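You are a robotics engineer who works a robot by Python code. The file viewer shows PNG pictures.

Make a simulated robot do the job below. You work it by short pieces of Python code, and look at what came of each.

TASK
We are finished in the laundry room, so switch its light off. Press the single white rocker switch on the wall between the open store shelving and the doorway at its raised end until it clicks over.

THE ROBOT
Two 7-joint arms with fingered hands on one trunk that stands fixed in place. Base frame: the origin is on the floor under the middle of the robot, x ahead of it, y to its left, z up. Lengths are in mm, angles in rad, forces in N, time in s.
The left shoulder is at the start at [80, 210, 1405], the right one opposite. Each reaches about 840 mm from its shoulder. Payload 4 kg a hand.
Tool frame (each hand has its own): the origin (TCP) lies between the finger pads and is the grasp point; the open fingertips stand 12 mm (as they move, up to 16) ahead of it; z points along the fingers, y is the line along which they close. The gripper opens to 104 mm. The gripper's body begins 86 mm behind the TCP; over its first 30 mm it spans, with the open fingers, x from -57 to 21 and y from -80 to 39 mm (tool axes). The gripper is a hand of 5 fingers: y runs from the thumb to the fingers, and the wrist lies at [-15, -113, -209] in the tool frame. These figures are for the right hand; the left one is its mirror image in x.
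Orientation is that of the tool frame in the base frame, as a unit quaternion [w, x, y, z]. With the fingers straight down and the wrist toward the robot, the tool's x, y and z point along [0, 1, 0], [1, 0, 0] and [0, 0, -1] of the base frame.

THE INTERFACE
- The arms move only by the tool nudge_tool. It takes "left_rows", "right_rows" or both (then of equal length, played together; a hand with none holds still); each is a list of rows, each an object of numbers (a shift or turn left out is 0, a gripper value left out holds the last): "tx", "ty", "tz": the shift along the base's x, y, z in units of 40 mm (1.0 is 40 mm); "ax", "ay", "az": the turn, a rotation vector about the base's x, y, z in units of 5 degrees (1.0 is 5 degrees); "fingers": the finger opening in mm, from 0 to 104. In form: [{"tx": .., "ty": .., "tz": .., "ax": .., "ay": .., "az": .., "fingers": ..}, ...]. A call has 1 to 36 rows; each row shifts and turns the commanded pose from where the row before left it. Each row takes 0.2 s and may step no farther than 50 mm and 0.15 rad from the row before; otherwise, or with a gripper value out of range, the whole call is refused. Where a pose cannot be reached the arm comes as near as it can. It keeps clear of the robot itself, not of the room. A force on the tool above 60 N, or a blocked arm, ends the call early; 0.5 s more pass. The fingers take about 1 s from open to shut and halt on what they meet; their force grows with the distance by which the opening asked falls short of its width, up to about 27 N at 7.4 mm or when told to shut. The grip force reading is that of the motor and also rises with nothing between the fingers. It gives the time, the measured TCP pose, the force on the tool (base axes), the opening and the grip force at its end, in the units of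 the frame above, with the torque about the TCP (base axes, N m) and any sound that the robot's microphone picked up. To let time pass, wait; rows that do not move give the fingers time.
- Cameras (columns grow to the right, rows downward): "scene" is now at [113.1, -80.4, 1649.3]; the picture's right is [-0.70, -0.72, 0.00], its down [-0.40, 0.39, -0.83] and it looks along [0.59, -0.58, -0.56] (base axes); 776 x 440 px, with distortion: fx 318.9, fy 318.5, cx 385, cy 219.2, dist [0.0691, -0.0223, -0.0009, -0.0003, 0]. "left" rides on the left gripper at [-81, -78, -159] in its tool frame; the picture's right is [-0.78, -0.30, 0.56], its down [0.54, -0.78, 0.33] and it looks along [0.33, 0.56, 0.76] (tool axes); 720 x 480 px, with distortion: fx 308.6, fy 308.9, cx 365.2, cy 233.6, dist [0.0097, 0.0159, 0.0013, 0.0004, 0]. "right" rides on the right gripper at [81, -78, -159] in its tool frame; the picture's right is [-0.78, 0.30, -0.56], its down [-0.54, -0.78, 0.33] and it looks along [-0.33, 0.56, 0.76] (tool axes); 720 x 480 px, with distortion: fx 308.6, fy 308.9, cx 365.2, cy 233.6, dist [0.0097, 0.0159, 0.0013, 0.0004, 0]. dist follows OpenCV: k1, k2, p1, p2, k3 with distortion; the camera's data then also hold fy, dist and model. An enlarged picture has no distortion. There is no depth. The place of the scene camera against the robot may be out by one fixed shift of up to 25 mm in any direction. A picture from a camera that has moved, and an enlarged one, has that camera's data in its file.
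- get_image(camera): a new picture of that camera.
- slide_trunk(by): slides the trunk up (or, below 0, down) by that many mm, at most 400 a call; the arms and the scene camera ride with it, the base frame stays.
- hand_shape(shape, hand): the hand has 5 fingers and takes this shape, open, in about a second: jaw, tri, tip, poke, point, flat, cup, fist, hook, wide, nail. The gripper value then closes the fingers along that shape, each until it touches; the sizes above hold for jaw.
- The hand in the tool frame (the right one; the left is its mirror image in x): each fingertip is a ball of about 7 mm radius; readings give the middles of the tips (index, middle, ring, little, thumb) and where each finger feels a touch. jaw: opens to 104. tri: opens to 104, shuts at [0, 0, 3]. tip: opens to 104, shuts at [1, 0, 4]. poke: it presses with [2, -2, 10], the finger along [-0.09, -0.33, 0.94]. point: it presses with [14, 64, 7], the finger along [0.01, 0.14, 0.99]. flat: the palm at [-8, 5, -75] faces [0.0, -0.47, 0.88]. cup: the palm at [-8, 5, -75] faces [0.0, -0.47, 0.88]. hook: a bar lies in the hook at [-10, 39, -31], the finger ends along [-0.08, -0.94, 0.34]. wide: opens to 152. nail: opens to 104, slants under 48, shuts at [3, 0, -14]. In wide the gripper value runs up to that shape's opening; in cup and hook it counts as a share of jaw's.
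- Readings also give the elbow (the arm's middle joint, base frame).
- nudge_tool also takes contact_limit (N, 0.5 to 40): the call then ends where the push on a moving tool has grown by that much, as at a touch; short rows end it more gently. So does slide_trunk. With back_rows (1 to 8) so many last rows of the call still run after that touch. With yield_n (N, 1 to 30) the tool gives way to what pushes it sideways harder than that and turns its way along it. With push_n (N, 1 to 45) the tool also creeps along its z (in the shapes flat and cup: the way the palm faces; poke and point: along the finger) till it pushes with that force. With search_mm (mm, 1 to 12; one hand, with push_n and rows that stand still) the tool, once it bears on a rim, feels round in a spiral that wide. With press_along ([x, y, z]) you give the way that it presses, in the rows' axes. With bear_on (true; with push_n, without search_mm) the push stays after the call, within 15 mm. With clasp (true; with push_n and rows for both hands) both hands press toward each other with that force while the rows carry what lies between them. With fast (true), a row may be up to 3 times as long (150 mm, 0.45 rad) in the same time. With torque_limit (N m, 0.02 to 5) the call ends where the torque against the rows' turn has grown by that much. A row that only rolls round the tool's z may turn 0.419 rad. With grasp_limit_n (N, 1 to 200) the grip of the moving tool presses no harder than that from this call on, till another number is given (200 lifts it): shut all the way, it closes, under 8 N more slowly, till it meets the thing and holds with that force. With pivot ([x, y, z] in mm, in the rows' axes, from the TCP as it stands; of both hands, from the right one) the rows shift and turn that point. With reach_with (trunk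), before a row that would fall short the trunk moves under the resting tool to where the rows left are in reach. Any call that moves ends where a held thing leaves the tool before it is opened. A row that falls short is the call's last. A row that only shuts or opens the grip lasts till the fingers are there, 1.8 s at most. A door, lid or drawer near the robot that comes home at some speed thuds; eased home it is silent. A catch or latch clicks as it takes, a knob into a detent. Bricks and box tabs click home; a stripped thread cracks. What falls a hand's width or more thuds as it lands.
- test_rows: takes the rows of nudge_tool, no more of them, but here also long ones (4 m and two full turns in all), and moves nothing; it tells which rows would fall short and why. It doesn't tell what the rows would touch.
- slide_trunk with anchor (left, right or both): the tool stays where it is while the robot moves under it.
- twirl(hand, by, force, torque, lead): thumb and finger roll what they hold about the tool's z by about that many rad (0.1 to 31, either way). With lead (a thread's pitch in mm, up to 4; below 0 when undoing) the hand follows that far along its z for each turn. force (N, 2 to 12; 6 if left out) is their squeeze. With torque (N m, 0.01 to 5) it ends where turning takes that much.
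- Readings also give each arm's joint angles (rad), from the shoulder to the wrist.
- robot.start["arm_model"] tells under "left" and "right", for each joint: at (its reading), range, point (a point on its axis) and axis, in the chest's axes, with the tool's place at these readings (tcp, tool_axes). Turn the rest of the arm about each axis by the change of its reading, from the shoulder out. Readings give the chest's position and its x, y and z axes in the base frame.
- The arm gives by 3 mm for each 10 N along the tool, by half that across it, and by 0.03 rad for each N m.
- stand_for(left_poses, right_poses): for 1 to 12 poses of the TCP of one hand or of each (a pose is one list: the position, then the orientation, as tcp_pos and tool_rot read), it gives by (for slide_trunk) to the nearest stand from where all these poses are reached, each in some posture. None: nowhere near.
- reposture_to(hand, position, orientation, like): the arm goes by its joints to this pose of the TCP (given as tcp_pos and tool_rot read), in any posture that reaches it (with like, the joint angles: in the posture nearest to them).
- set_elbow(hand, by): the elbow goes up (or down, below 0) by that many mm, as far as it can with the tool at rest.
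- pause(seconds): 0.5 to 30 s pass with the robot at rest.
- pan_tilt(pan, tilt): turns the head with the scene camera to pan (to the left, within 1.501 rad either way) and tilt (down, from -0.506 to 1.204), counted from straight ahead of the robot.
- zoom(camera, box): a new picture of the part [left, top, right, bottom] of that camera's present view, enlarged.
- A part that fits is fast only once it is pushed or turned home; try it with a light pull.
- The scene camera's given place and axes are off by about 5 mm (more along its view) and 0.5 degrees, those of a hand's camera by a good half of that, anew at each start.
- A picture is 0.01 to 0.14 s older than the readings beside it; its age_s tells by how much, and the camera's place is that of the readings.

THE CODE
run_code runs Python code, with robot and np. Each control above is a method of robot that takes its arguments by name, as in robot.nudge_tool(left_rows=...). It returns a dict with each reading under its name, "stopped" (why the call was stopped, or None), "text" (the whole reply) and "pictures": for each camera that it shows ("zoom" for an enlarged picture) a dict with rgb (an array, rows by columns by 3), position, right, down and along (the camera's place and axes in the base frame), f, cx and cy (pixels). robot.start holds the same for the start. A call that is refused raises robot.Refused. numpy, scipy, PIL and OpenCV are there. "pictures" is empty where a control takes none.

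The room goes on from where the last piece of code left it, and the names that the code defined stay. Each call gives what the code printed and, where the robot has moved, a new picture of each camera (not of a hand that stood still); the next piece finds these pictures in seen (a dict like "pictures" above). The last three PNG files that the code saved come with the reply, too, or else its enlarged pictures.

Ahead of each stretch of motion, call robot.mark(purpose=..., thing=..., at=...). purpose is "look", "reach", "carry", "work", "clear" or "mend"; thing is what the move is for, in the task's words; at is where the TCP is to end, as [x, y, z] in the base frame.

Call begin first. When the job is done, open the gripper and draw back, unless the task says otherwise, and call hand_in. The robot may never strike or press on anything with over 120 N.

Request:
begin()

```text
The code runs in /workdir/runs/start0.
t: 0.0
left_tcp_pos: [425.5, -47.4, 1457.7]
left_tool_rot: [-0.001, 0.706, 0.708, 0.0]
left_contact_force: [0.0, 0.2, -0.5]
left_torque: [-0.03, 0.0, 0.01]
left_gripper_width: 103.7
left_gripper_force: 0.0
left_shape: jaw
left_fingertips: [[-6.4, 57.7, 3.3], [10.6, 58.4, 4.0], [28.1, 60.5, -0.2], [43.5, 57.1, -19.0], [0.3, -59.7, 2.0]]
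left_joint angles: [0.026, 2.042, -1.077, 1.442, 1.314, -2.012, 1.319]
left_elbow: [354.2, 235.7, 1531.1]
right_tcp_pos: [216.8, -291.5, 1415.6]
right_tool_rot: [-0.001, 0.707, 0.707, 0.0]
right_contact_force: [-1.1, 0.5, 0.0]
right_torque: [0.02, 0.02, -0.02]
right_gripper_width: 103.5
right_gripper_force: 0.0
right_shape: jaw
right_fingertips: [[6.1, 57.9, 2.7], [-10.5, 58.3, 4.7], [-28.2, 59.1, -0.7], [-42.8, 56.9, -19.8], [-0.3, -58.8, 1.6]]
right_joint angles: [1.822, 1.682, -0.208, 2.187, 2.229, -1.965, 0.709]
right_elbow: [0.3, -504.6, 1422.5]
trunk travel left (down, up): [-780.0, 60.0]
chest position: [2.7, -1.9, 1405.1]
chest axes: [[1.0, 0.0, -0.0017], [0.0, 1.0, 0.0012], [0.0017, -0.0012, 1.0]]
head pan, tilt: [-0.773, 0.593]
at 0 s; pictures: scene, right, left
```

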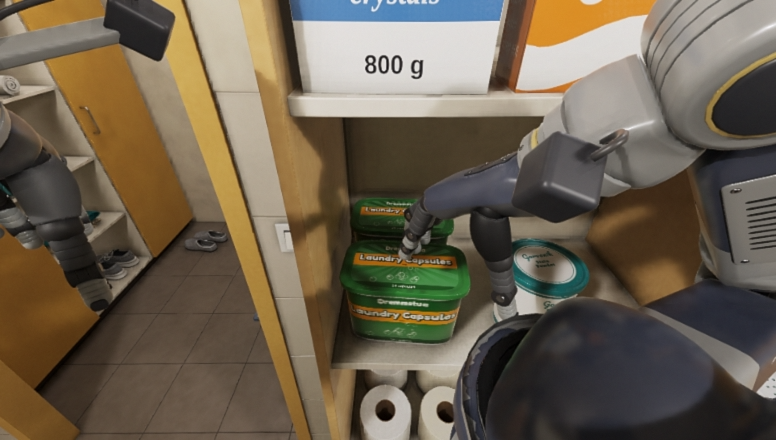

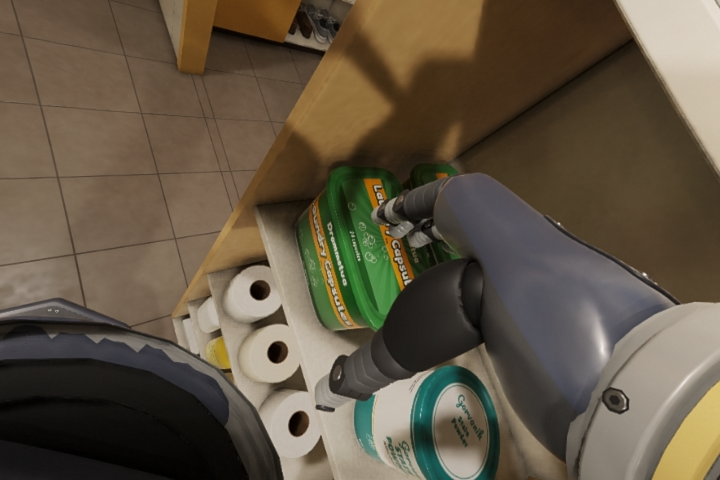

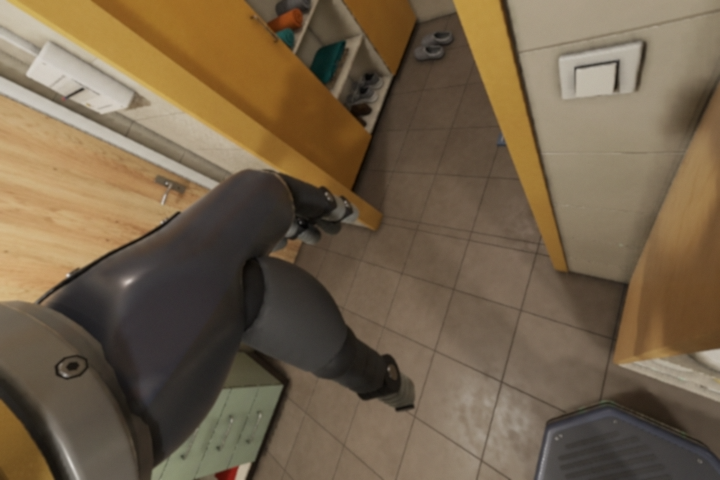

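```python
import numpy as np, json
from PIL import Image
S=robot.start
print(S.keys())
print(json.dumps(S['arm_model'],indent=0)[:4000])
for k,v in S['pictures'].items():
    print(k,{a:b for a,b in v.items() if a!='rgb'})
z1=robot.zoom(camera='left',box=[540,20,660,120])
z2=robot.zoom(camera='scene',box=[240,190,330,280])
for z in (z1,z2):
    print({a:b for a,b in z['pictures']['zoom'].items() if a!='rgb'})
```

```text
dict_keys(['stopped', 'text', 't', 'left_tcp_pos', 'left_tool_rot', 'left_contact_force', 'left_torque', 'left_gripper_width', 'left_gripper_force', 'left_shape', 'left_fingertips', 'left_joint angles', 'left_elbow', 'right_tcp_pos', 'right_tool_rot', 'right_contact_force', 'right_torque', 'right_gripper_width', 'right_gripper_force', 'right_shape', 'right_fingertips', 'right_joint angles', 'right_elbow', 'trunk travel left (down, up)', 'chest position', 'chest axes', 'head pan, tilt', 'pictures', 'arm_model'])
{
"left": {
"at": [
0.02688,
2.04256,
-1.07687,
1.44164,
1.31406,
-2.01184,
1.3186
],
"range": [
[
-1.8675,
1.8675
],
[
-1.15192,
2.16421
],
[
-2.56563,
2.56563
],
[
0.03491,
2.56563
],
[
-2.86234,
2.86234
],
[
-2.00713,
2.00713
],
[
-3.00197,
3.00197
]
],
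"point": [
[
77.6,
211.8,
70.0
],
[
77.7,
211.7,
0.0
],
[
157.7,
213.9,
41.0
],
[
348.4,
236.8,
128.3
],
[
323.0,
150.0,
166.2
],
[
307.4,
-28.5,
263.8
],
[
349.6,
-28.5,
208.0
]
],
"axis": [
[
-0.0017,
0.0012,
1.0
],
[
0.0268,
-0.9996,
0.0013
],
[
-0.8897,
-0.0245,
-0.4559
],
[
0.414,
-0.4642,
-0.783
],
[
0.0763,
0.8749,
-0.4783
],
[
-0.7722,
-0.2516,
-0.5834
],
[
-0.603,
0.0007,
0.7978
]
],
"slides": [
false,
false,
false,
false,
false,
false,
false
],
"tcp": [
421.2,
-43.7,
54.8
],
"tool_axes": [
[
-0.0013,
1.0,
-0.0019
],
[
1.0,
0.0013,
0.0014
],
[
0.0014,
-0.0019,
-1.0
]
]
},
"right": {
"at": [
1.82282,
1.68337,
-0.20752,
2.18637,
2.22826,
-1.96507,
0.70791
],
"range": [
[
-1.8675,
1.8675
],
[
-1.15192,
2.16421
],
[
-2.56563,
2.56563
],
[
0.03491,
2.56563
],
[
-2.86234,
2.86234
],
[
-2.00713,
2.00713
],
[
-3.00197,
3.00197
]
],
"point": [
[
77.6,
-208.2,
70.5
],
[
77.7,
-208.3,
0.5
],
[
55.4,
-294.9,
10.7
],
[
-1.2,
-498.0,
14.9
],
[
31.6,
-425.2,
71.8
],
[
98.4,
-302.5,
220.5
],
[
140.6,
-302.6,
164.7
]
],
"axis": [
[
0.0017,
-0.0012,
-1.0
],
[
-0.9684,
0.2494,
-0.0019
],
[
-0.2481,
-0.9621,
0.113
],
[
-0.9422,
0.2667,
0.2029
],
[
0.3272,
0.6015,
0.7288
],
[
0.5185,
-0.7591,
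0.3937
],
[
0.6037,
-0.0011,
-0.7972
]
],
"slides": [
false,
false,
false,
false,
false,
false,
false
],
"tcp": [
212.3,
-287.8,
11.5
],
"tool_axes": [
[
-0.0001,
1.0,
-0.0015
],
[
1.0,
0.0001,
0.0023
],
[
0.0023,
-0.0015,
-1.0
]
]
}
}
scene {'position': array([ 113.1,  -80.4, 1649.3]), 'right': array([-6.984e-01, -7.157e-01,  3.000e-04]), 'down': array([-0.4015,  0.3915, -0.8279]), 'along': array([ 0.5924, -0.5784, -0.5608]), 'f': 318.9, 'cx': 385.0, 'cy': 219.2, 'fy': 318.5, 'dist': array([ 0.0691, -0.0223, -0.0009, -0.0003,  0.    ]), 'model': 'radial', 'age_s': 0.019}
right {'position': array([ 138.9, -210.8, 1573.6]), 'right': array([ 0.2967, -0.7768,  0.5554]), 'down': array([-0.7767, -0.5347, -0.333 ]), 'along': array([ 0.5557, -0.3326, -0.762 ]), 'f': 308.6, 'cx': 365.2, 'cy': 233.6, 'fy': 308.9, 'dist': array([0.0097, 0.0159, 0.0013, 0.0004, 0.    ]), 'model': 'radial', 'age_s': 0.026}
left {'position': array([ 347.7, -127.8, 1618. ]), 'right': array([-0.2958, -0.7763, -0.5568]), 'down': array([-0.779 ,  0.5333, -0.3296]), 'along': array([ 0.5528,  0.3363, -0.7625]), 'f': 308.6, 'cx': 365.2, 'cy': 233.6, 'fy': 308.9, 'dist': array([0.0097, 0.0159, 0.0013, 0.0004, 0.    ]), 'model': 'radial', 'age_s': 0.034}
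{'position': array([ 347.7, -127.8, 1618. ]), 'right': array([-0.2958, -0.7763, -0.5568]), 'down': array([-0.779 ,  0.5333, -0.3296]), 'along': array([ 0.5528,  0.3363, -0.7625]), 'f': 1498.1, 'cx': -755.1, 'cy': 1021.4, 'age_s': 0.034}
{'position': array([ 113.1,  -80.4, 1649.3]), 'right': array([-6.984e-01, -7.157e-01,  3.000e-04]), 'down': array([-0.4015,  0.3915, -0.8279]), 'along': array([ 0.5924, -0.5784, -0.5608]), 'f': 1571.4, 'cx': 875.4, 'cy': 143.4, 'age_s': 0.019}
at 0 s; pictures: 002_zoom.png, 003_zoom.png
```

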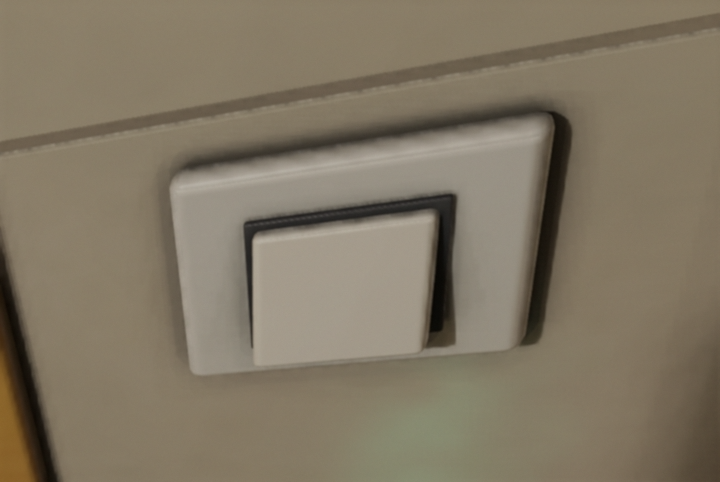

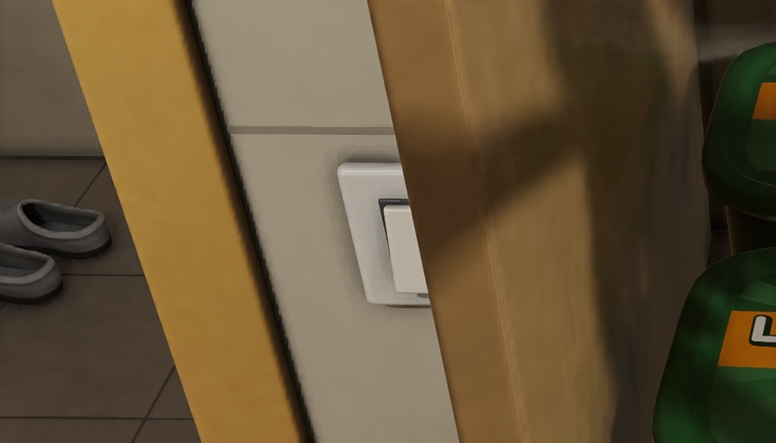

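```python
import cv2
np.set_printoptions(precision=3,suppress=True)
def ray(c,u,v):
    if 'dist' in c and c.get('dist') is not None:
        K=np.array([[c['f'],0,c['cx']],[0,c.get('fy',c['f']),c['cy']],[0,0,1]])
        x,y=cv2.undistortPoints(np.array([[[u,v]]],float),K,np.array(c['dist'],float))[0,0]
    else:
        x=(u-c['cx'])/c['f'];y=(v-c['cy'])/c['f']
    d=np.array(c['right'])*x+np.array(c['down'])*y+np.array(c['along'])
    return np.array(c['position'],float),d/np.linalg.norm(d)
def tri(*rs):
    A=np.zeros((3,3));b=np.zeros(3)
    for o,d in rs:
        M=np.eye(3)-np.outer(d,d);A+=M;b+=M@o
    p=np.linalg.solve(A,b)
    return p,[round(float(np.linalg.norm(np.cross(p-o,d))),1) for o,d in rs]
def proj(c,p):
    q=np.array(p,float)-c['position']
    x,y,z=q@c['right'],q@c['down'],q@c['along']
    if 'dist' in c:
        K=np.array([[c['f'],0,c['cx']],[0,c.get('fy',c['f']),c['cy']],[0,0,1]])
        return cv2.projectPoints(np.array([[x,y,z]]),np.zeros(3),np.zeros(3),K,np.array(c['dist'],float))[0][0,0]
    return np.array([c['cx']+c['f']*x/z,c['cy']+c['f']*y/z])
def onplane(r,n,d0):
    o,d=r;n=np.array(n,float);return o+d*(d0-n@o)/(n@d)
ZL=z1['pictures']['zoom'];ZS=z2['pictures']['zoom']
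for n,a,b in [('plate TL',(172,184),(339,167)),('plate BL',(191,375),(368,303)),('rocker TL',(254,236),(385,208)),('rocker BL',(255,366),(395,292)),('dark TL',(245,222),(379,199))]:
    print(n,tri(ray(ZL,*a),ray(ZS,*b)))
P=S['pictures']
for n,a in [('doorframe foot L',(557,271)),('door frame foot R',(568,271)),('wall foot',(628,284)),('shelf front foot',(615,364)),('left door jamb foot',(376,230))]:
    print(n,onplane(ray(P['left'],*a),[0,0,1],0))
for k in P: Image.fromarray(P[k]['rgb']).resize((P[k]['rgb'].shape[1]*2,P[k]['rgb'].shape[0]*2),Image.LANCZOS).save(f'{k}0.png')
```

```text
plate TL (array([ 640.544, -289.474, 1282.478]), [0.8, 0.8])
plate BL (array([ 642.604, -289.535, 1209.787]), [0.4, 0.4])
rocker TL (array([ 627.721, -299.635, 1263.522]), [0.5, 0.5])
rocker BL (array([ 621.393, -293.742, 1226.205]), [0.2, 0.2])
dark TL (array([ 629.75 , -298.889, 1267.489]), [0.4, 0.4])
doorframe foot L [ 739.03  -239.121    0.   ]
door frame foot R [ 718.492 -274.838    0.   ]
wall foot [ 575.959 -416.592    0.   ]
shelf front foot [ 343.298 -199.6      0.   ]
left door jamb foot [1494.496  502.057    0.   ]
at 0 s; pictures: scene0.png, right0.png, left0.png
```

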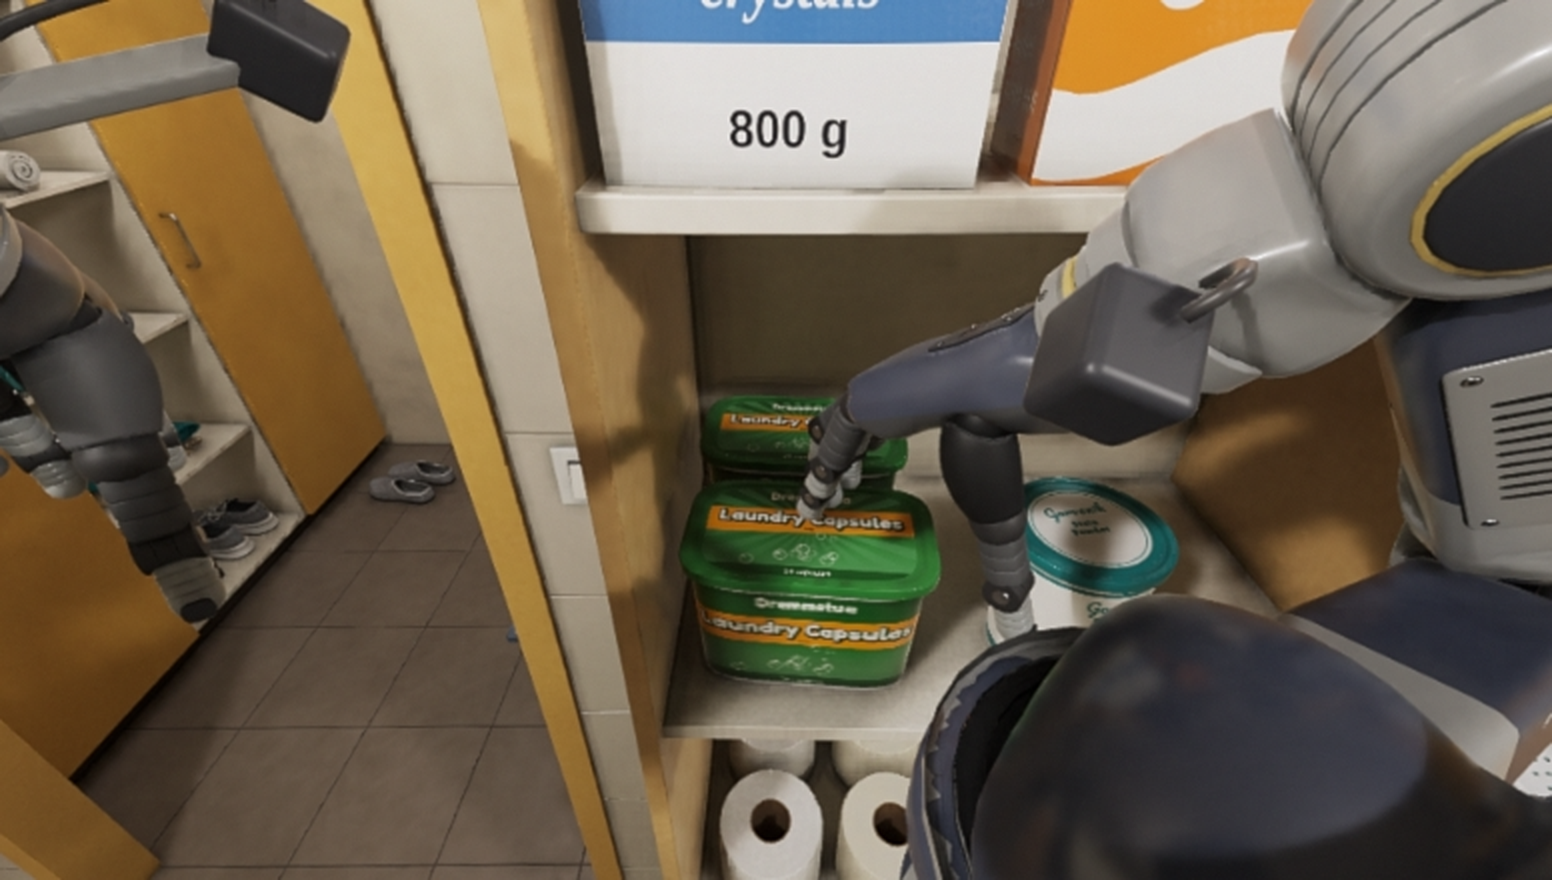

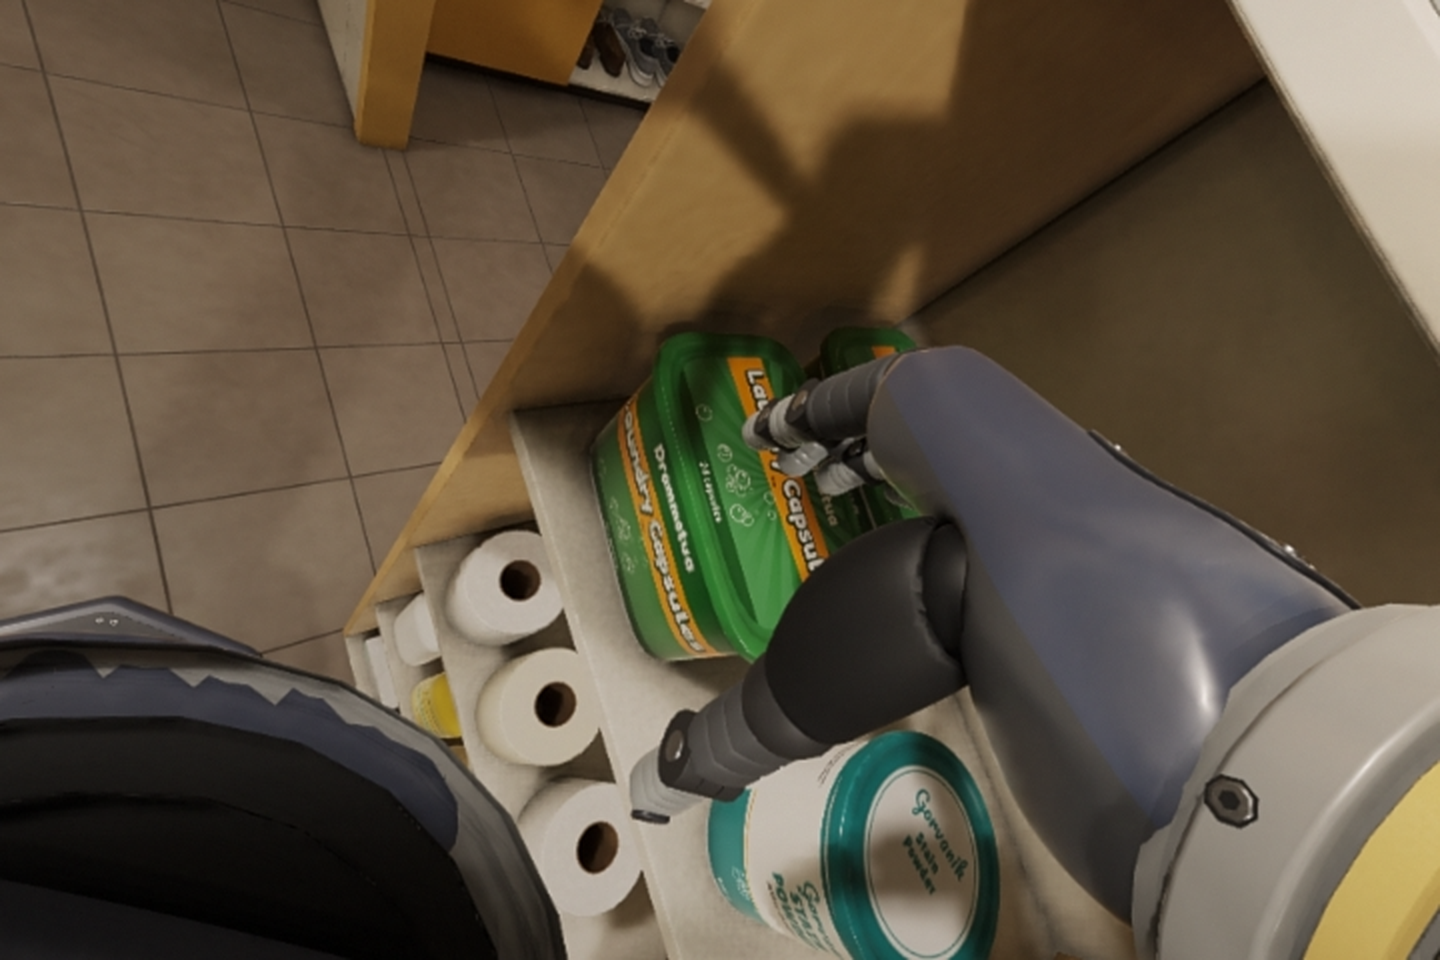

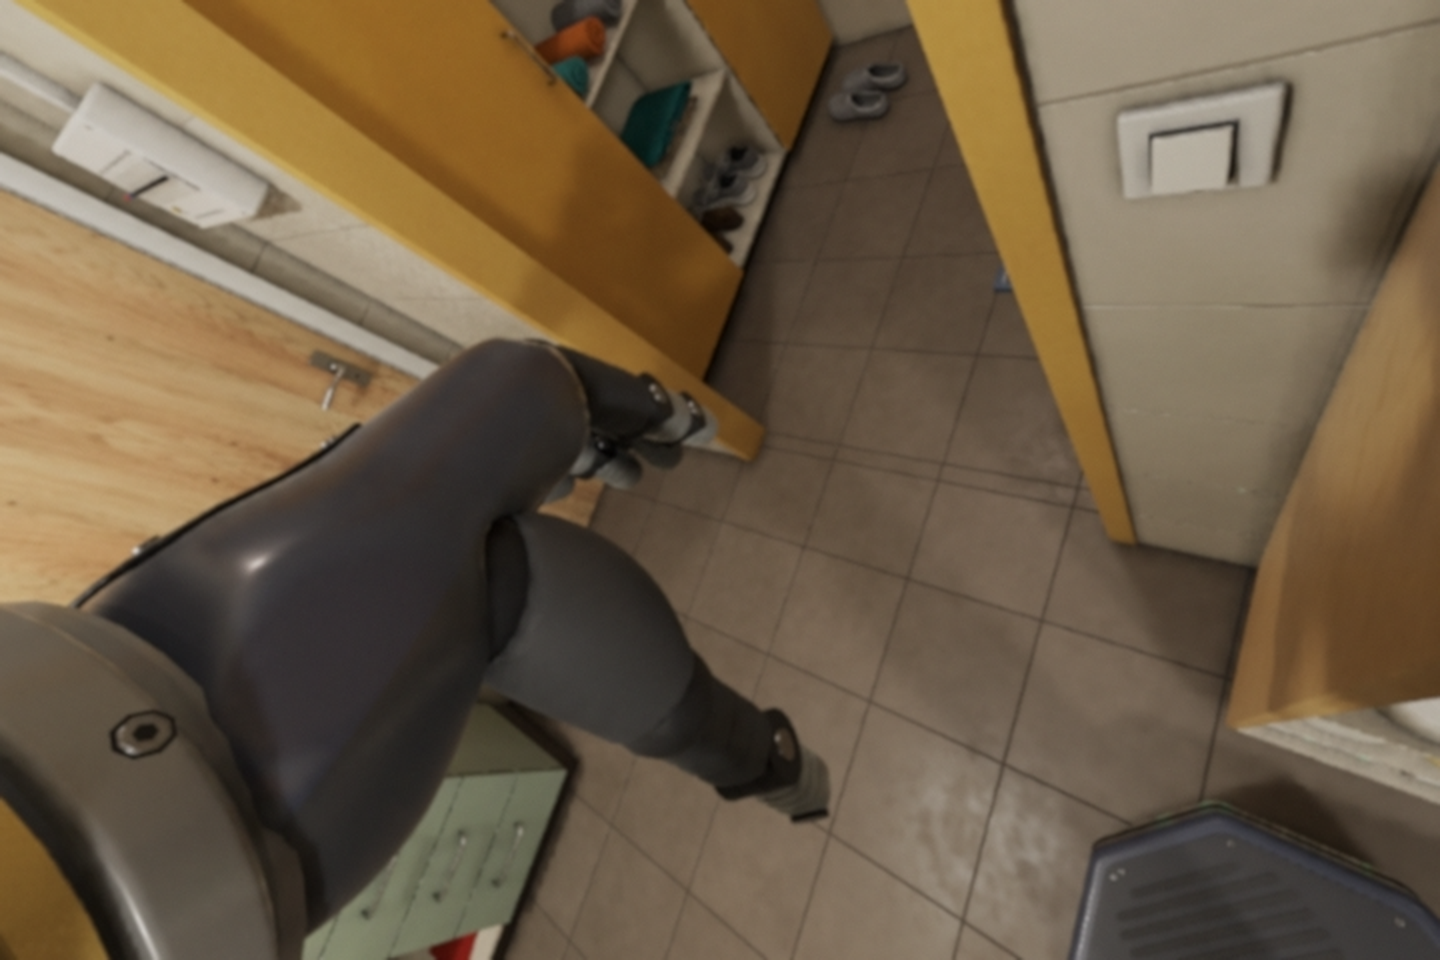

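```python
z3=robot.zoom(camera='left',box=[520,230,700,390])
z4=robot.zoom(camera='left',box=[480,0,720,180])
z5=robot.zoom(camera='right',box=[140,150,320,340])
for z in (z3,z4,z5):
    print({a:b for a,b in z['pictures']['zoom'].items() if a in('f','cx','cy')}, z['pictures']['zoom']['rgb'].shape)
```

```text
{'f': 939.8, 'cx': -367.5, 'cy': 11.8} (482, 720, 3)
{'f': 832.9, 'cx': -254.2, 'cy': 622.7} (482, 720, 3)
{'f': 785.0, 'cx': 701.3, 'cy': 212.4} (482, 720, 3)
at 0 s; pictures: 004_zoom.png, 005_zoom.png, 006_zoom.png
```

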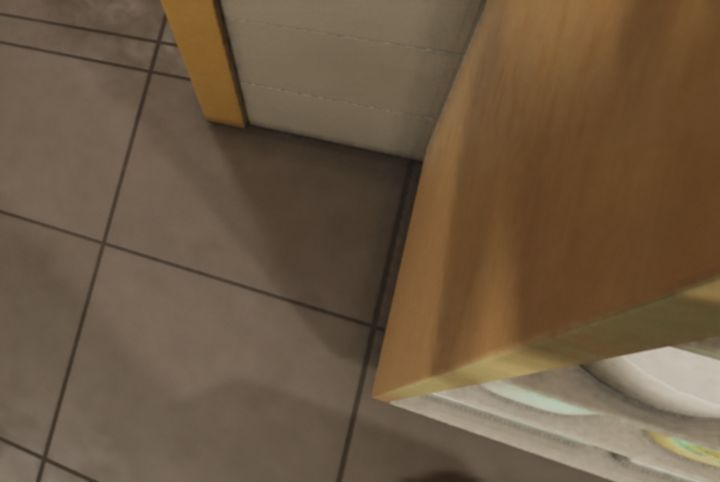

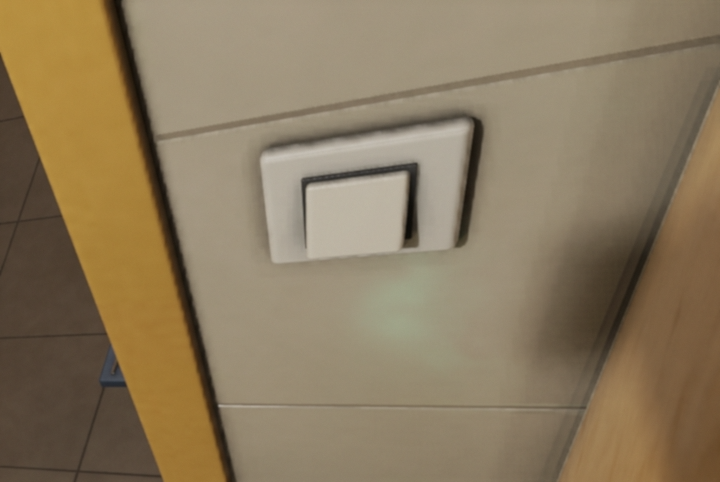

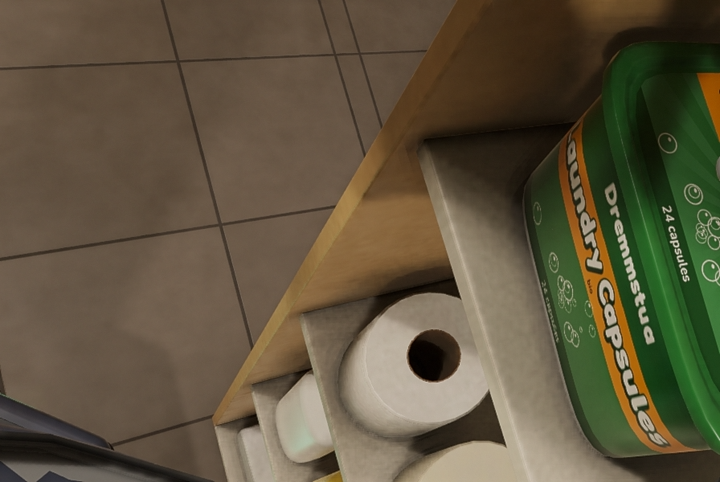

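```python
Z3=z3['pictures']['zoom'];Z4=z4['pictures']['zoom'];Z5=z5['pictures']['zoom']
fl=lambda c,u,v: onplane(ray(c,u,v),[0,0,1],0)
a=fl(Z3,0,211);b=fl(Z3,375,326);c_=fl(Z3,104,243);d=fl(Z3,163,20);e=fl(Z3,44,458)
print('joint along wall',np.degrees(np.arctan2(*(a-b)[[1,0]])),'across',np.degrees(np.arctan2(*(d-e)[[1,0]])), np.linalg.norm(b-c_), np.linalg.norm(e-c_))
a=fl(Z5,0,68);b=fl(Z5,425,51);print(np.degrees(np.arctan2(*(b-a)[[1,0]])))
a=fl(Z5,163,0);b=fl(Z5,251,345);print(np.degrees(np.arctan2(*(a-b)[[1,0]])))
# wall joints horizontal -> direction
r1=ray(Z4,160,137)[1];r2=ray(Z4,715,41)[1];nn=np.cross(r1,r2);dd=np.cross(nn,[0,0,1]);print('wall joint dir',np.degrees(np.arctan2(dd[1],dd[0])))
r1=ray(Z4,220,405)[1];r2=ray(Z4,585,408)[1];nn=np.cross(r1,r2);dd=np.cross(nn,[0,0,1]);print('wall joint dir',np.degrees(np.arctan2(dd[1],dd[0])))
th=np.radians(-44.3);N=np.array([np.cos(th),np.sin(th),0]);U=np.array([-np.sin(th),np.cos(th),0]);UP=np.array([0,0,1.])
W=lambda p:np.array([p@U,p@N,p[2]])
for n,c,p in [('wall foot1',Z3,(250,125)),('wall foot2',Z3,(422,161)),('frame foot',Z3,(245,127)),('frame foot l',Z3,(207,121)),('shelf foot',Z3,(373,398)),('shelf foot inner',Z3,(390,402)),('shelf foot R',Z5,(213,420)),('tileL',Z3,(104,243)),('tileR',Z5,(220,224)),('tileL2',Z3,(151,71)),('tileR2',Z5,(334,55)),('tileR3',Z5,(178,61))]:
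    print(n,W(fl(c,*p)))
for nw in (660,680,690):
    print(nw,[W(onplane(ray(ZL,*p),N,nw)).round(0) for p in [(172,184),(552,118),(523,347),(191,375)]])
    print('   scene',[W(onplane(ray(ZS,*p),N,nw)).round(0) for p in [(339,167),(368,303)]])
print('shelf corner',W(tri(ray(Z5,420,143),ray(P['scene'],332,364))[0]),tri(ray(Z5,420,143),ray(P['scene'],332,364)))
```

```text
joint along wall 44.95823382255896 across -44.96382682949351 331.1864401224585 330.28629412386914
-45.17232139647588
44.72277337104374
wall joint dir 44.45274063194356
wall joint dir 45.022010989533115
wall foot1 [298.782 706.407   0.   ]
wall foot2 [101.798 704.879   0.   ]
frame foot [304.216 701.935   0.   ]
frame foot l [352.679 699.256  -0.   ]
shelf foot [102.338 385.293   0.   ]
shelf foot inner [ 85.379 387.315   0.   ]
shelf foot R [107.158 394.31    0.   ]
tileL [445.935 478.982   0.   ]
tileR [443.768 480.346   0.   ]
tileL2 [442.248 760.247   0.   ]
tileR2 [767.853 762.951   0.   ]
tileR3 [772.666 485.281   0.   ]
660 [array([ 241.,  660., 1282.]), array([ 170.,  660., 1283.]), array([ 170.,  660., 1211.]), array([ 241.,  660., 1212.])]
   scene [array([ 239.,  660., 1283.]), array([ 240.,  660., 1212.])]
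680 [array([ 246.,  680., 1262.]), array([ 172.,  680., 1263.]), array([ 171.,  680., 1186.]), array([ 247.,  680., 1187.])]
   scene [array([ 247.,  680., 1269.]), array([ 249.,  680., 1195.])]
690 [array([ 249.,  690., 1251.]), array([ 172.,  690., 1252.]), array([ 172.,  690., 1173.]), array([ 250.,  690., 1174.])]
   scene [array([ 252.,  690., 1262.]), array([ 253.,  690., 1187.])]
shelf corner [  91.907  399.598 1211.786] (array([ 350.179, -213.308, 1211.786]), [8.8, 8.8])
at 0 s; pictures: none, as the robot has not moved
```

```python
from scipy.spatial.transform import Rotation as Rot, Slerp
from scipy.optimize import least_squares
th=np.radians(-45.1);N=np.array([np.cos(th),np.sin(th),0]);U=np.array([-np.sin(th),np.cos(th),0])
W=lambda p:np.array([np.array(p)@U,np.array(p)@N,p[2]])
B=lambda u,n,z:U*u+N*n+UP*z
print('wall',W(fl(Z3,250,125)),W(fl(Z3,422,161)),'shelf',W(fl(Z3,373,398)))
for n,p,nw in [('plTL',(172,184),693),('plTR',(552,118),693),('plBR',(523,347),693),('plBL',(191,375),693),('rTL',(254,236),690),('rTR',(437,213),690),('rBR',(424,352),682),('rBL',(255,366),682)]:
    print(n,W(onplane(ray(ZL,*p),N,nw)))
q2R=lambda q:Rot.from_quat([q[1],q[2],q[3],q[0]])
R2q=lambda R:[float(x) for x in np.roll(R.as_quat(),1)]
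AM=S['arm_model']['left'];CH=np.array(S['chest position']);CA=np.array(S['chest axes']).T
def fk(q):
    R=np.eye(3);t=np.zeros(3);pts=[]
    for i in range(7):
        p=np.array(AM['point'][i]);a=np.array(AM['axis'][i]);a=a/np.linalg.norm(a)
        pts.append(CH+CA@(R@p+t))
        Ri=Rot.from_rotvec(a*(q[i]-AM['at'][i])).as_matrix()
        t=R@(p-Ri@p)+t;R=R@Ri
    return CH+CA@(R@np.array(AM['tcp'])+t),CA@R@np.array(AM['tool_axes']).T,pts
print(fk(S['left_joint angles'])[:2])
def orient(yaw,pitch,roll):
    # z along N, y up, x along U; roll about z, pitch down, yaw to the right
    R0=np.array([U,UP,N]).T
    return Rot.from_rotvec(-UP*np.radians(yaw))*Rot.from_rotvec(U*np.radians(pitch))*Rot.from_rotvec(N*np.radians(roll))*Rot.from_matrix(R0)
TIP=np.array([-14,64,0.]) # ball centre in point shape (approx)
CAM=np.array([-81,-78,-159.]);WR=np.array([15,-113,-209.])
def rows_to(p0,R0,p1,R1,n):
    dp=(np.array(p1)-p0)/n/40;rv=np.degrees((R1*R0.inv()).as_rotvec())/n/5
    return [dict(tx=dp[0],ty=dp[1],tz=dp[2],ax=rv[0],ay=rv[1],az=rv[2]) for _ in range(n)]
p0=np.array(S['left_tcp_pos']);R0=q2R(S['left_tool_rot'])
tgt=B(202,683,1195)
for ypr in [(0,20,0),(15,20,0),(15,30,0),(10,25,20),(10,25,-20),(20,35,0),(10,35,20),(0,25,35)]:
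    R=orient(*ypr);p=tgt-R.apply(TIP)
    w=p+R.apply(WR)
    print(ypr,'tcp',W(p).round(0),'cam',W(p+R.apply(CAM)).round(0),'wrist',W(w).round(0),'sh-wr',np.linalg.norm(w-np.array([80,210,1405])).round(0))
    r=robot.test_rows(left_rows=rows_to(p0,R0,p,R,14));print('   ',r['text'])
```

```text
wall [308.616 702.167   0.   ] [111.63  703.389   0.   ] shelf [107.707 383.827   0.   ]
plTL [ 260.648  693.    1244.255]
plTR [ 182.188  693.    1246.601]
plBR [ 181.653  693.    1166.125]
plBL [ 261.303  693.    1165.95 ]
rTL [ 241.993  690.    1224.523]
rTR [ 202.37   690.    1224.208]
rBR [ 202.13   682.    1181.393]
rBL [ 241.701  682.    1181.502]
(array([ 423.756,  -45.938, 1458.886]), array([[-0.001,  1.   , -0.001],
       [ 1.   ,  0.001, -0.001],
       [-0.001, -0.001, -1.   ]]))
(0, 20, 0) tcp [ 216.  661. 1135.] cam [ 135.  485. 1116.] wrist [ 231.  426. 1100.] sh-wr 602.0
    left hand would fall short: row 14 (row 14: joint 7 at its end (1 is at the shoulder); short by 8.0 mm and 0.017 rad; another posture of the arm reaches the last pose; with reach_with the robot looks for a place from which the rows are in reach)
left fingertips at the last pose, as now bent (base frame): [[631.0, -335.0, 1189.0], [644.0, -324.0, 1190.0], [653.0, -310.0, 1192.0], [651.0, -286.0, 1196.0], [606.0, -302.0, 1079.0]]
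(15, 20, 0) tcp [ 221.  665. 1135.] cam [ 189.  474. 1116.] wrist [ 297.  442. 1100.] sh-wr 622.0
    left hand would fall short: row 13, 14 (row 13: joint 7 at its end (1 is at the shoulder); short by 21.0 mm and 0.07 rad; the last pose is in reach with the trunk moved by -50.0 mm; with reach_with the robot looks for a place from which the rows are in reach)
left fingertips at the last pose, as now bent (base frame): [[632.0, -336.0, 1189.0], [647.0, -329.0, 1190.0], [660.0, -317.0, 1192.0], [664.0, -293.0, 1196.0], [617.0, -297.0, 1079.0]]
(15, 30, 0) tcp [ 224.  656. 1140.] cam [ 191.  464. 1152.] wrist [ 300.  430. 1146.] sh-wr 591.0
    every row is in reach
left fingertips at the last pose, as now bent (base frame): [[631.0, -335.0, 1190.0], [646.0, -328.0, 1190.0], [660.0, -317.0, 1193.0], [664.0, -294.0, 1200.0], [607.0, -281.0, 1089.0]]
(10, 25, 20) tcp [ 241.  666. 1145.] cam [ 224.  474. 1120.] wrist [ 333.  447. 1142.] sh-wr 613.0
    left hand would fall short: row 14 (row 14: joint 4 at its end (1 is at the shoulder); short by 9.0 mm and 0.035 rad; the last pose is in reach with the trunk moved by -50.0 mm; with reach_with the robot looks for a place from which the rows are in reach)
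left fingertips at the last pose, as now bent (base frame): [[633.0, -336.0, 1193.0], [648.0, -330.0, 1199.0], [661.0, -320.0, 1206.0], [664.0, -298.0, 1217.0], [644.0, -271.0, 1096.0]]
(10, 25, -20) tcp [ 198.  654. 1136.] cam [ 125.  476. 1162.] wrist [ 215.  417. 1124.] sh-wr 582.0
    left hand would fall short: row 14 (row 14: joint 7 at its end (1 is at the shoulder); short by 7.0 mm and 0.017 rad; another posture of the arm reaches the last pose; with reach_with the robot looks for a place from which the rows are in reach)
left fingertips at the last pose, as now bent (base frame): [[628.0, -335.0, 1187.0], [640.0, -325.0, 1182.0], [651.0, -311.0, 1179.0], [650.0, -287.0, 1180.0], [572.0, -315.0, 1086.0]]
(20, 35, 0) tcp [ 228.  653. 1143.] cam [ 211.  461. 1170.] wrist [ 323.  437. 1170.] sh-wr 591.0
    every row is in reach
left fingertips at the last pose, as now bent (base frame): [[631.0, -336.0, 1190.0], [647.0, -330.0, 1190.0], [662.0, -320.0, 1193.0], [668.0, -298.0, 1201.0], [608.0, -271.0, 1094.0]]
(10, 35, 20) tcp [ 242.  658. 1150.] cam [ 226.  464. 1158.] wrist [ 334.  441. 1187.] sh-wr 591.0
    every row is in reach
left fingertips at the last pose, as now bent (base frame): [[632.0, -335.0, 1192.0], [648.0, -330.0, 1197.0], [661.0, -321.0, 1205.0], [665.0, -301.0, 1218.0], [634.0, -257.0, 1104.0]]
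(0, 25, 35) tcp [ 250.  664. 1155.] cam [ 229.  473. 1122.] wrist [ 327.  439. 1167.] sh-wr 595.0
    every row is in reach
left fingertips at the last pose, as now bent (base frame): [[634.0, -334.0, 1195.0], [647.0, -329.0, 1204.0], [657.0, -320.0, 1216.0], [657.0, -300.0, 1229.0], [657.0, -255.0, 1112.0]]
at 0 s; pictures: scene
```

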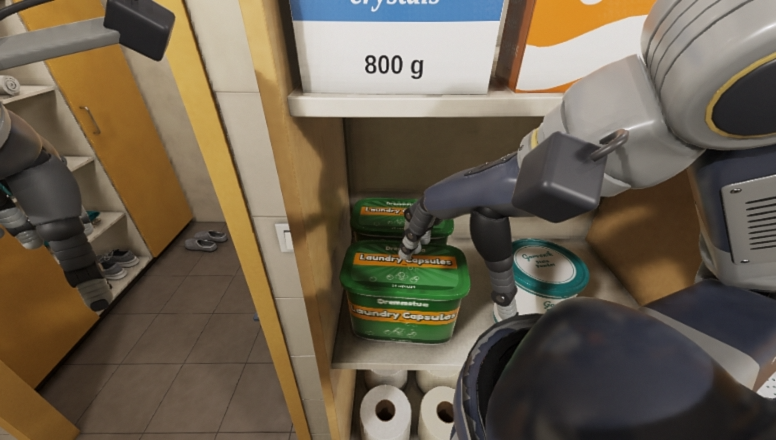

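```python
def path_rows(p0,R0,p1,R1,n,bow=np.zeros(3)):
    t=np.linspace(0,1,n+1);s=0.45*t+0.55*(3*t**2-2*t**3)
    rv=(R1*R0.inv()).as_rotvec();rows=[];poses=[]
    ps=[np.array(p0)+(np.array(p1)-p0)*x+bow*4*x*(1-x) for x in s]
    for i in range(n):
        dp=(ps[i+1]-ps[i])/40;r=np.degrees(rv*(s[i+1]-s[i]))/5
        rows.append({k:float(v) for k,v in zip(['tx','ty','tz','ax','ay','az'],[*dp,*r])})
        poses.append((ps[i+1],Rot.from_rotvec(rv*s[i+1])*R0))
    return rows,poses
for ypr in [(5,30,15),(5,33,10),(8,35,10),(0,32,20),(10,32,0),(5,38,15)]:
    R=orient(*ypr)
    pre=B(222,677-65,1190+10)-R.apply(TIP); end=B(222,705,1190)-R.apply(TIP)
    rows,poses=path_rows(p0,R0,pre,R,13)
    r=robot.test_rows(left_rows=rows+rows_to(pre,R,end,R,10))
    w=end+R.apply(WR)
    print(ypr,'finger',W(R.apply([-0.01,.14,.99])),'sh-wr',np.linalg.norm(w-np.array([80,210,1405])).round(0),r['text'].split('\n')[0])
    print('   cam u',[int(W(p+Rr.apply(CAM))[0]) for p,Rr in poses],'n',[int(W(p+Rr.apply(CAM))[1]) for p,Rr in poses])
    print('   max step',max(np.linalg.norm([x['tx'],x['ty'],x['tz']])*40 for x in rows),max(np.radians(np.linalg.norm([x['ax'],x['ay'],x['az']])*5) for x in rows))
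```

```text
(5, 30, 15) finger [-0.126  0.916 -0.38 ] sh-wr 608.0 left hand would fall short: row 23 (row 23: joint 4 at its end (1 is at the shoulder); short by 8.0 mm and 0.0 rad; the last pose is in reach with the trunk moved by -50.0 mm; with reach_with the robot looks for a place from which the rows are in reach)
   cam u [151, 147, 143, 140, 141, 144, 150, 159, 170, 182, 194, 204, 212] n [336, 334, 333, 332, 332, 334, 337, 344, 353, 363, 375, 386, 395]
   max step 38.99218889407639 0.1477307916539491
(5, 33, 10) finger [-0.113  0.898 -0.425] sh-wr 597.0 every row is in reach
   cam u [151, 147, 143, 141, 140, 143, 147, 155, 164, 174, 184, 192, 199] n [336, 335, 335, 334, 335, 337, 341, 347, 355, 365, 375, 385, 393]
   max step 38.7757420842685 0.13870754708553382
(8, 35, 10) finger [-0.158  0.876 -0.456] sh-wr 599.0 every row is in reach
   cam u [152, 148, 145, 143, 144, 147, 153, 162, 172, 183, 194, 203, 211] n [336, 335, 334, 333, 334, 335, 339, 345, 353, 362, 373, 383, 391]
   max step 38.66265111055306 0.1401541103146783
(0, 32, 20) finger [-0.057  0.907 -0.416] sh-wr 596.0 every row is in reach
   cam u [151, 146, 141, 138, 138, 141, 146, 155, 165, 177, 189, 199, 207] n [336, 335, 334, 334, 334, 336, 340, 346, 354, 364, 375, 385, 394]
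   max step 38.5385882553971 0.14563790299217363
(10, 32, 0) finger [-0.169  0.898 -0.406] sh-wr 600.0 every row is in reach
   cam u [152, 148, 145, 143, 142, 144, 148, 154, 162, 170, 179, 186, 192] n [336, 335, 335, 334, 335, 337, 341, 347, 356, 365, 375, 385, 393]
   max step 39.06795653373318 0.134197160317585
(5, 38, 15) finger [-0.121  0.855 -0.505] sh-wr 592.0 every row is in reach
   cam u [152, 148, 144, 143, 143, 147, 153, 162, 172, 184, 195, 205, 213] n [336, 335, 335, 334, 335, 336, 340, 346, 353, 362, 372, 382, 389]
   max step 38.23143178641286 0.13963836500870244
at 0 s; pictures: scene
```

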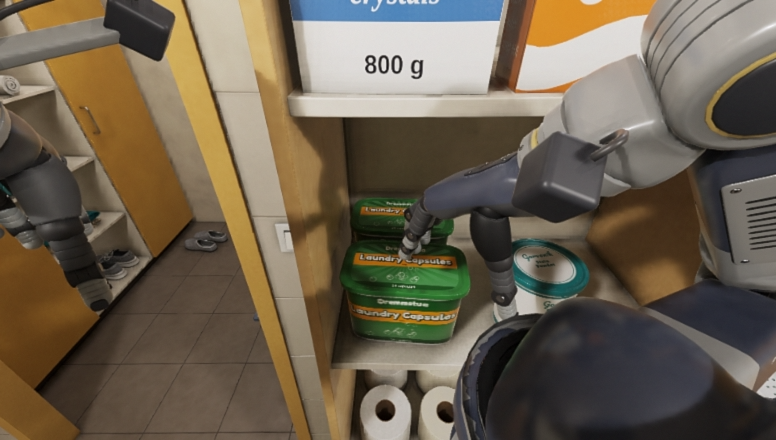

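```python
RP=orient(5,34,12)
pre=B(222,612,1195)-RP.apply(TIP)
rows,poses=path_rows(p0,R0,pre,RP,13,bow=U*30)
t=robot.test_rows(left_rows=rows)['text'];print(t)
assert 'every row is in reach' in t
robot.mark(purpose='reach',thing='white rocker switch',at=[float(x) for x in pre])
r=robot.hand_shape(shape='point',hand='left');print(r['left_fingertips'],r['stopped'])
r=robot.nudge_tool(left_rows=rows);print(r['text'])
```

```text
every row is in reach
left fingertips at the last pose, as now bent (base frame): [[595.0, -269.0, 1191.0], [610.0, -262.0, 1194.0], [622.0, -250.0, 1200.0], [624.0, -229.0, 1211.0], [577.0, -201.0, 1098.0]]
[[-14.0, 64.6, -1.0], [9.8, -8.5, -52.0], [25.4, -9.7, -60.4], [38.8, -10.6, -62.0], [-17.2, 32.5, -27.0]] None
t: 5.4
left_tcp_pos: [588.7, -232.9, 1148.4]
left_tool_rot: [0.422, 0.857, 0.213, 0.205]
left_contact_force: [0.0, 1.0, -0.5]
left_torque: [-0.03, 0.07, -0.01]
left_gripper_width: 0.1
left_gripper_force: 0.1
left_shape: point
left_fingertips: [[-13.8, 63.1, 0.4], [9.8, -7.1, -56.5], [25.1, -10.1, -62.4], [36.6, -10.4, -67.1], [-18.1, 31.3, -27.7]]
left_joint angles: [-0.157, 0.702, -0.789, 1.005, -0.766, 0.211, 1.07]
left_elbow: [259.9, 194.8, 1164.8]
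right_tcp_pos: [216.9, -291.8, 1415.6]
right_tool_rot: [-0.001, 0.707, 0.707, 0.0]
right_contact_force: [-0.4, -0.7, 0.7]
right_torque: [-0.02, 0.03, 0.01]
right_gripper_width: 103.5
right_gripper_force: 0.1
right_shape: jaw
right_fingertips: [[6.1, 57.9, 2.7], [-10.5, 58.3, 4.7], [-28.2, 59.1, -0.7], [-42.8, 56.9, -19.8], [-0.3, -58.8, 1.6]]
right_joint angles: [1.822, 1.686, -0.208, 2.183, 2.229, -1.965, 0.709]
right_elbow: [0.3, -504.6, 1422.5]
left joints allow a turn about the tool's z of: [5.061, -4.189]
trunk travel left (down, up): [-780.0, 60.0]
chest position: [2.6, -1.0, 1404.5]
chest axes: [[1.0, 0.0, -0.0017], [0.0, 1.0, 0.0015], [0.0017, -0.0015, 1.0]]
head pan, tilt: [-0.773, 0.593]
at 5 s; pictures: scene, left
```

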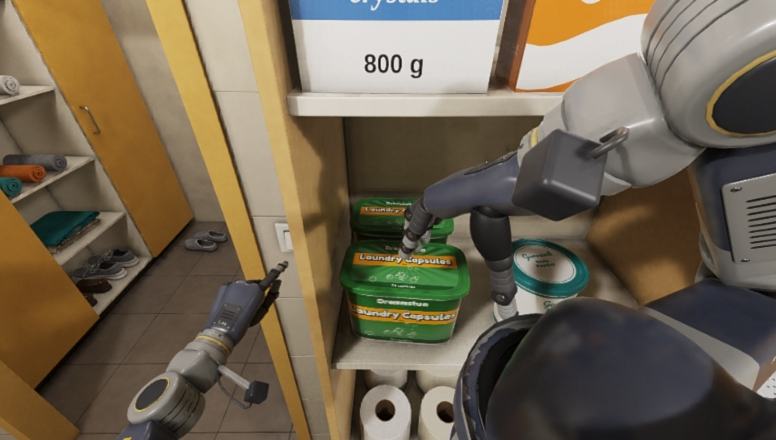

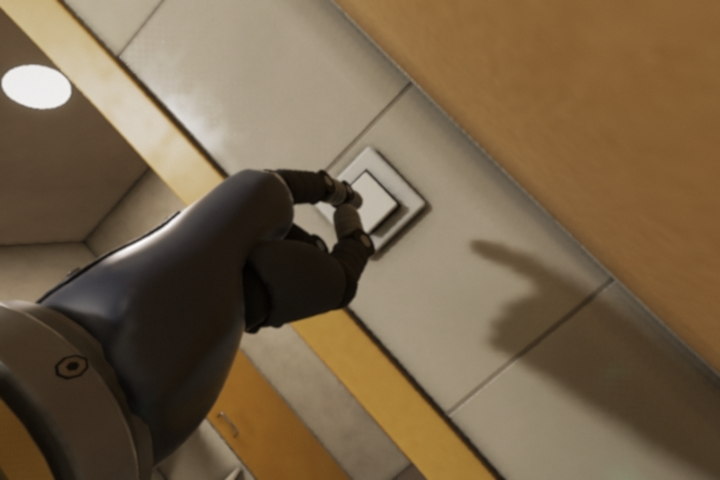

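```python
z6=robot.zoom(camera='left',box=[290,135,450,275]);Z6=z6['pictures']['zoom']
z7=robot.zoom(camera='scene',box=[240,205,330,295]);Z7=z7['pictures']['zoom']
print({a:b for a,b in Z6.items() if a!='rgb'})
def tipw(r): return np.array(r['left_tcp_pos'])+q2R(r['left_tool_rot']).apply(r['left_fingertips'][0])
print(W(tipw(r)),proj(Z6,tipw(r)),proj(Z7,tipw(r)))
L1=seen['left']
```

```text
{'position': array([ 422.4, -130.9, 1160.3]), 'right': array([-0.403, -0.607, -0.685]), 'down': array([ 0.468,  0.506, -0.724]), 'along': array([ 0.786, -0.613,  0.08 ]), 'f': 1063.7, 'cx': 343.5, 'cy': 339.4, 'age_s': 0.039}
[ 223.216  611.346 1196.963] [320.605 237.145] [405.712 328.119]
at 5 s; pictures: 027_zoom.png, 028_zoom.png
```

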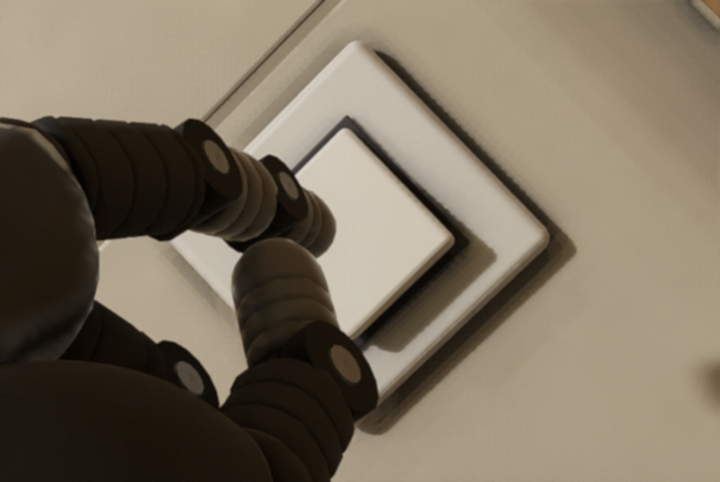

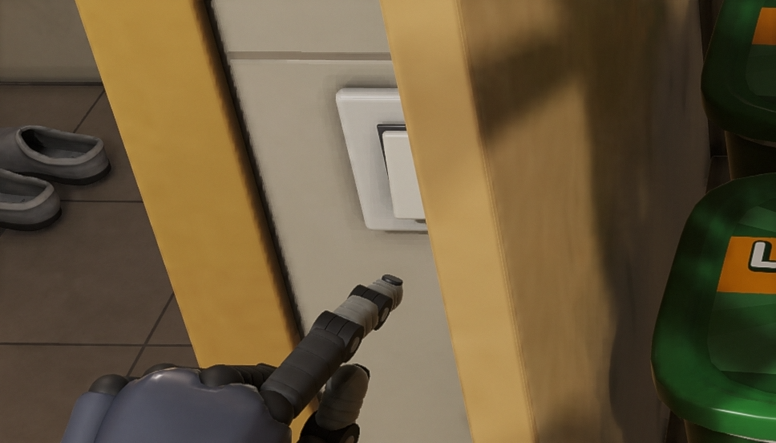

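```python
for n,a,b in [('plate TR',(550,122),(357,42)),('plate BR',(522,346),(548,238)),('plate TL',(173,186),(170,240)),('rocker TR',(436,214),(344,128)),('rocker BR',(423,351),(453,241)),('rocker BL',(256,365),(350,342)),('dark TR',(456,194),(347,116))]:
    p,e=tri(ray(ZL,*a),ray(Z6,*b));print(n,W(p),e)
# finger-tip offset as seen by the hand camera
o,d=ray(Z6,309,223);tp=tipw(r);q=o+d*((tp-o)@d);print('tip seen',W(q),'tip read',W(tp))
o,d=ray(Z7,388,291);q=o+d*((tp-o)@d);print('scene tip seen',W(q))
print('scene rocker BL on n=682',W(onplane(ray(Z7,394,217),N,682)))
```

```text
plate TR [ 182.95   694.864 1243.583] [0.4, 0.4]
plate BR [ 182.731  694.084 1165.364] [0.8, 0.8]
plate TL [ 261.606  694.698 1241.636] [0.6, 0.6]
rocker TR [ 202.609  687.348 1226.895] [0.4, 0.4]
rocker BR [ 202.728  681.641 1182.343] [0.4, 0.4]
rocker BL [ 242.028  681.883 1182.008] [0.6, 0.6]
dark TR [ 199.438  690.474 1229.405] [0.6, 0.6]
tip seen [ 222.897  610.684 1200.694] tip read [ 223.216  611.346 1196.963]
scene tip seen [ 230.646  619.73  1209.693]
scene rocker BL on n=682 [ 246.971  682.    1197.534]
at 5 s; pictures: none, as the robot has not moved
```

```python
def shift_rows(d,fr):
    return [dict(tx=float(d[0]*f/40),ty=float(d[1]*f/40),tz=float(d[2]*f/40)) for f in fr]
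tp=tipw(r);near=B(222.3,668,1189);d=near-tp
tcp=np.array(r['left_tcp_pos'])
robot.mark(purpose='reach',thing='white rocker switch',at=[float(x) for x in tcp+d])
r=robot.nudge_tool(left_rows=shift_rows(d,[.25,.35,.27,.13]));print(W(tipw(r)),r['left_contact_force'],r['stopped'])
tp=tipw(r);d=B(222.3,684,1189)-tp
robot.mark(purpose='work',thing='white rocker switch',at=[float(x) for x in np.array(r['left_tcp_pos'])+d])
r=robot.nudge_tool(left_rows=shift_rows(d,[1/11]*11),contact_limit=7);print(r['text']);print(W(tipw(r)))
```

```text
[ 221.264  667.565 1186.163] [-0.4, -0.3, -0.1] None
t: 8.7
left_tcp_pos: [632.5, -280.2, 1139.5]
left_tool_rot: [0.422, 0.857, 0.213, 0.206]
left_contact_force: [0.0, 0.3, 0.7]
left_torque: [-0.02, -0.02, -0.04]
left_gripper_width: 96.1
left_gripper_force: 0.0
left_shape: point
left_fingertips: [[-13.8, 63.1, 0.4], [9.8, -7.1, -56.5], [25.1, -10.1, -62.4], [36.6, -10.4, -67.1], [-18.1, 31.3, -27.7]]
left_joint angles: [-0.452, 0.892, -0.456, 0.548, -0.628, 0.382, 0.791]
left_elbow: [283.9, 122.2, 1201.6]
right_tcp_pos: [217.1, -291.8, 1415.6]
right_tool_rot: [-0.001, 0.707, 0.707, 0.0]
right_contact_force: [0.8, 0.2, -0.7]
right_torque: [0.01, 0.01, 0.03]
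right_gripper_width: 103.5
right_gripper_force: 0.0
right_shape: jaw
right_fingertips: [[6.1, 57.9, 2.7], [-10.5, 58.3, 4.7], [-28.2, 59.1, -0.7], [-42.8, 56.9, -19.8], [-0.3, -58.8, 1.6]]
right_joint angles: [1.822, 1.686, -0.208, 2.183, 2.231, -1.965, 0.71]
right_elbow: [0.3, -504.6, 1422.5]
left joints allow a turn about the tool's z of: [0.698, -2.443]
trunk travel left (down, up): [-780.0, 60.0]
chest position: [2.9, -1.2, 1404.5]
chest axes: [[1.0, 0.0, -0.0019], [0.0, 1.0, 0.0017], [0.0019, -0.0017, 1.0]]
head pan, tilt: [-0.773, 0.593]
heard: click
stopped in row 8 (left hand): the force on the tool changed by as much as was asked; the commanded pose now lies on the row's line, as far along as the tool got
[ 220.806  675.749 1188.046]
at 9 s; pictures: scene, left
```

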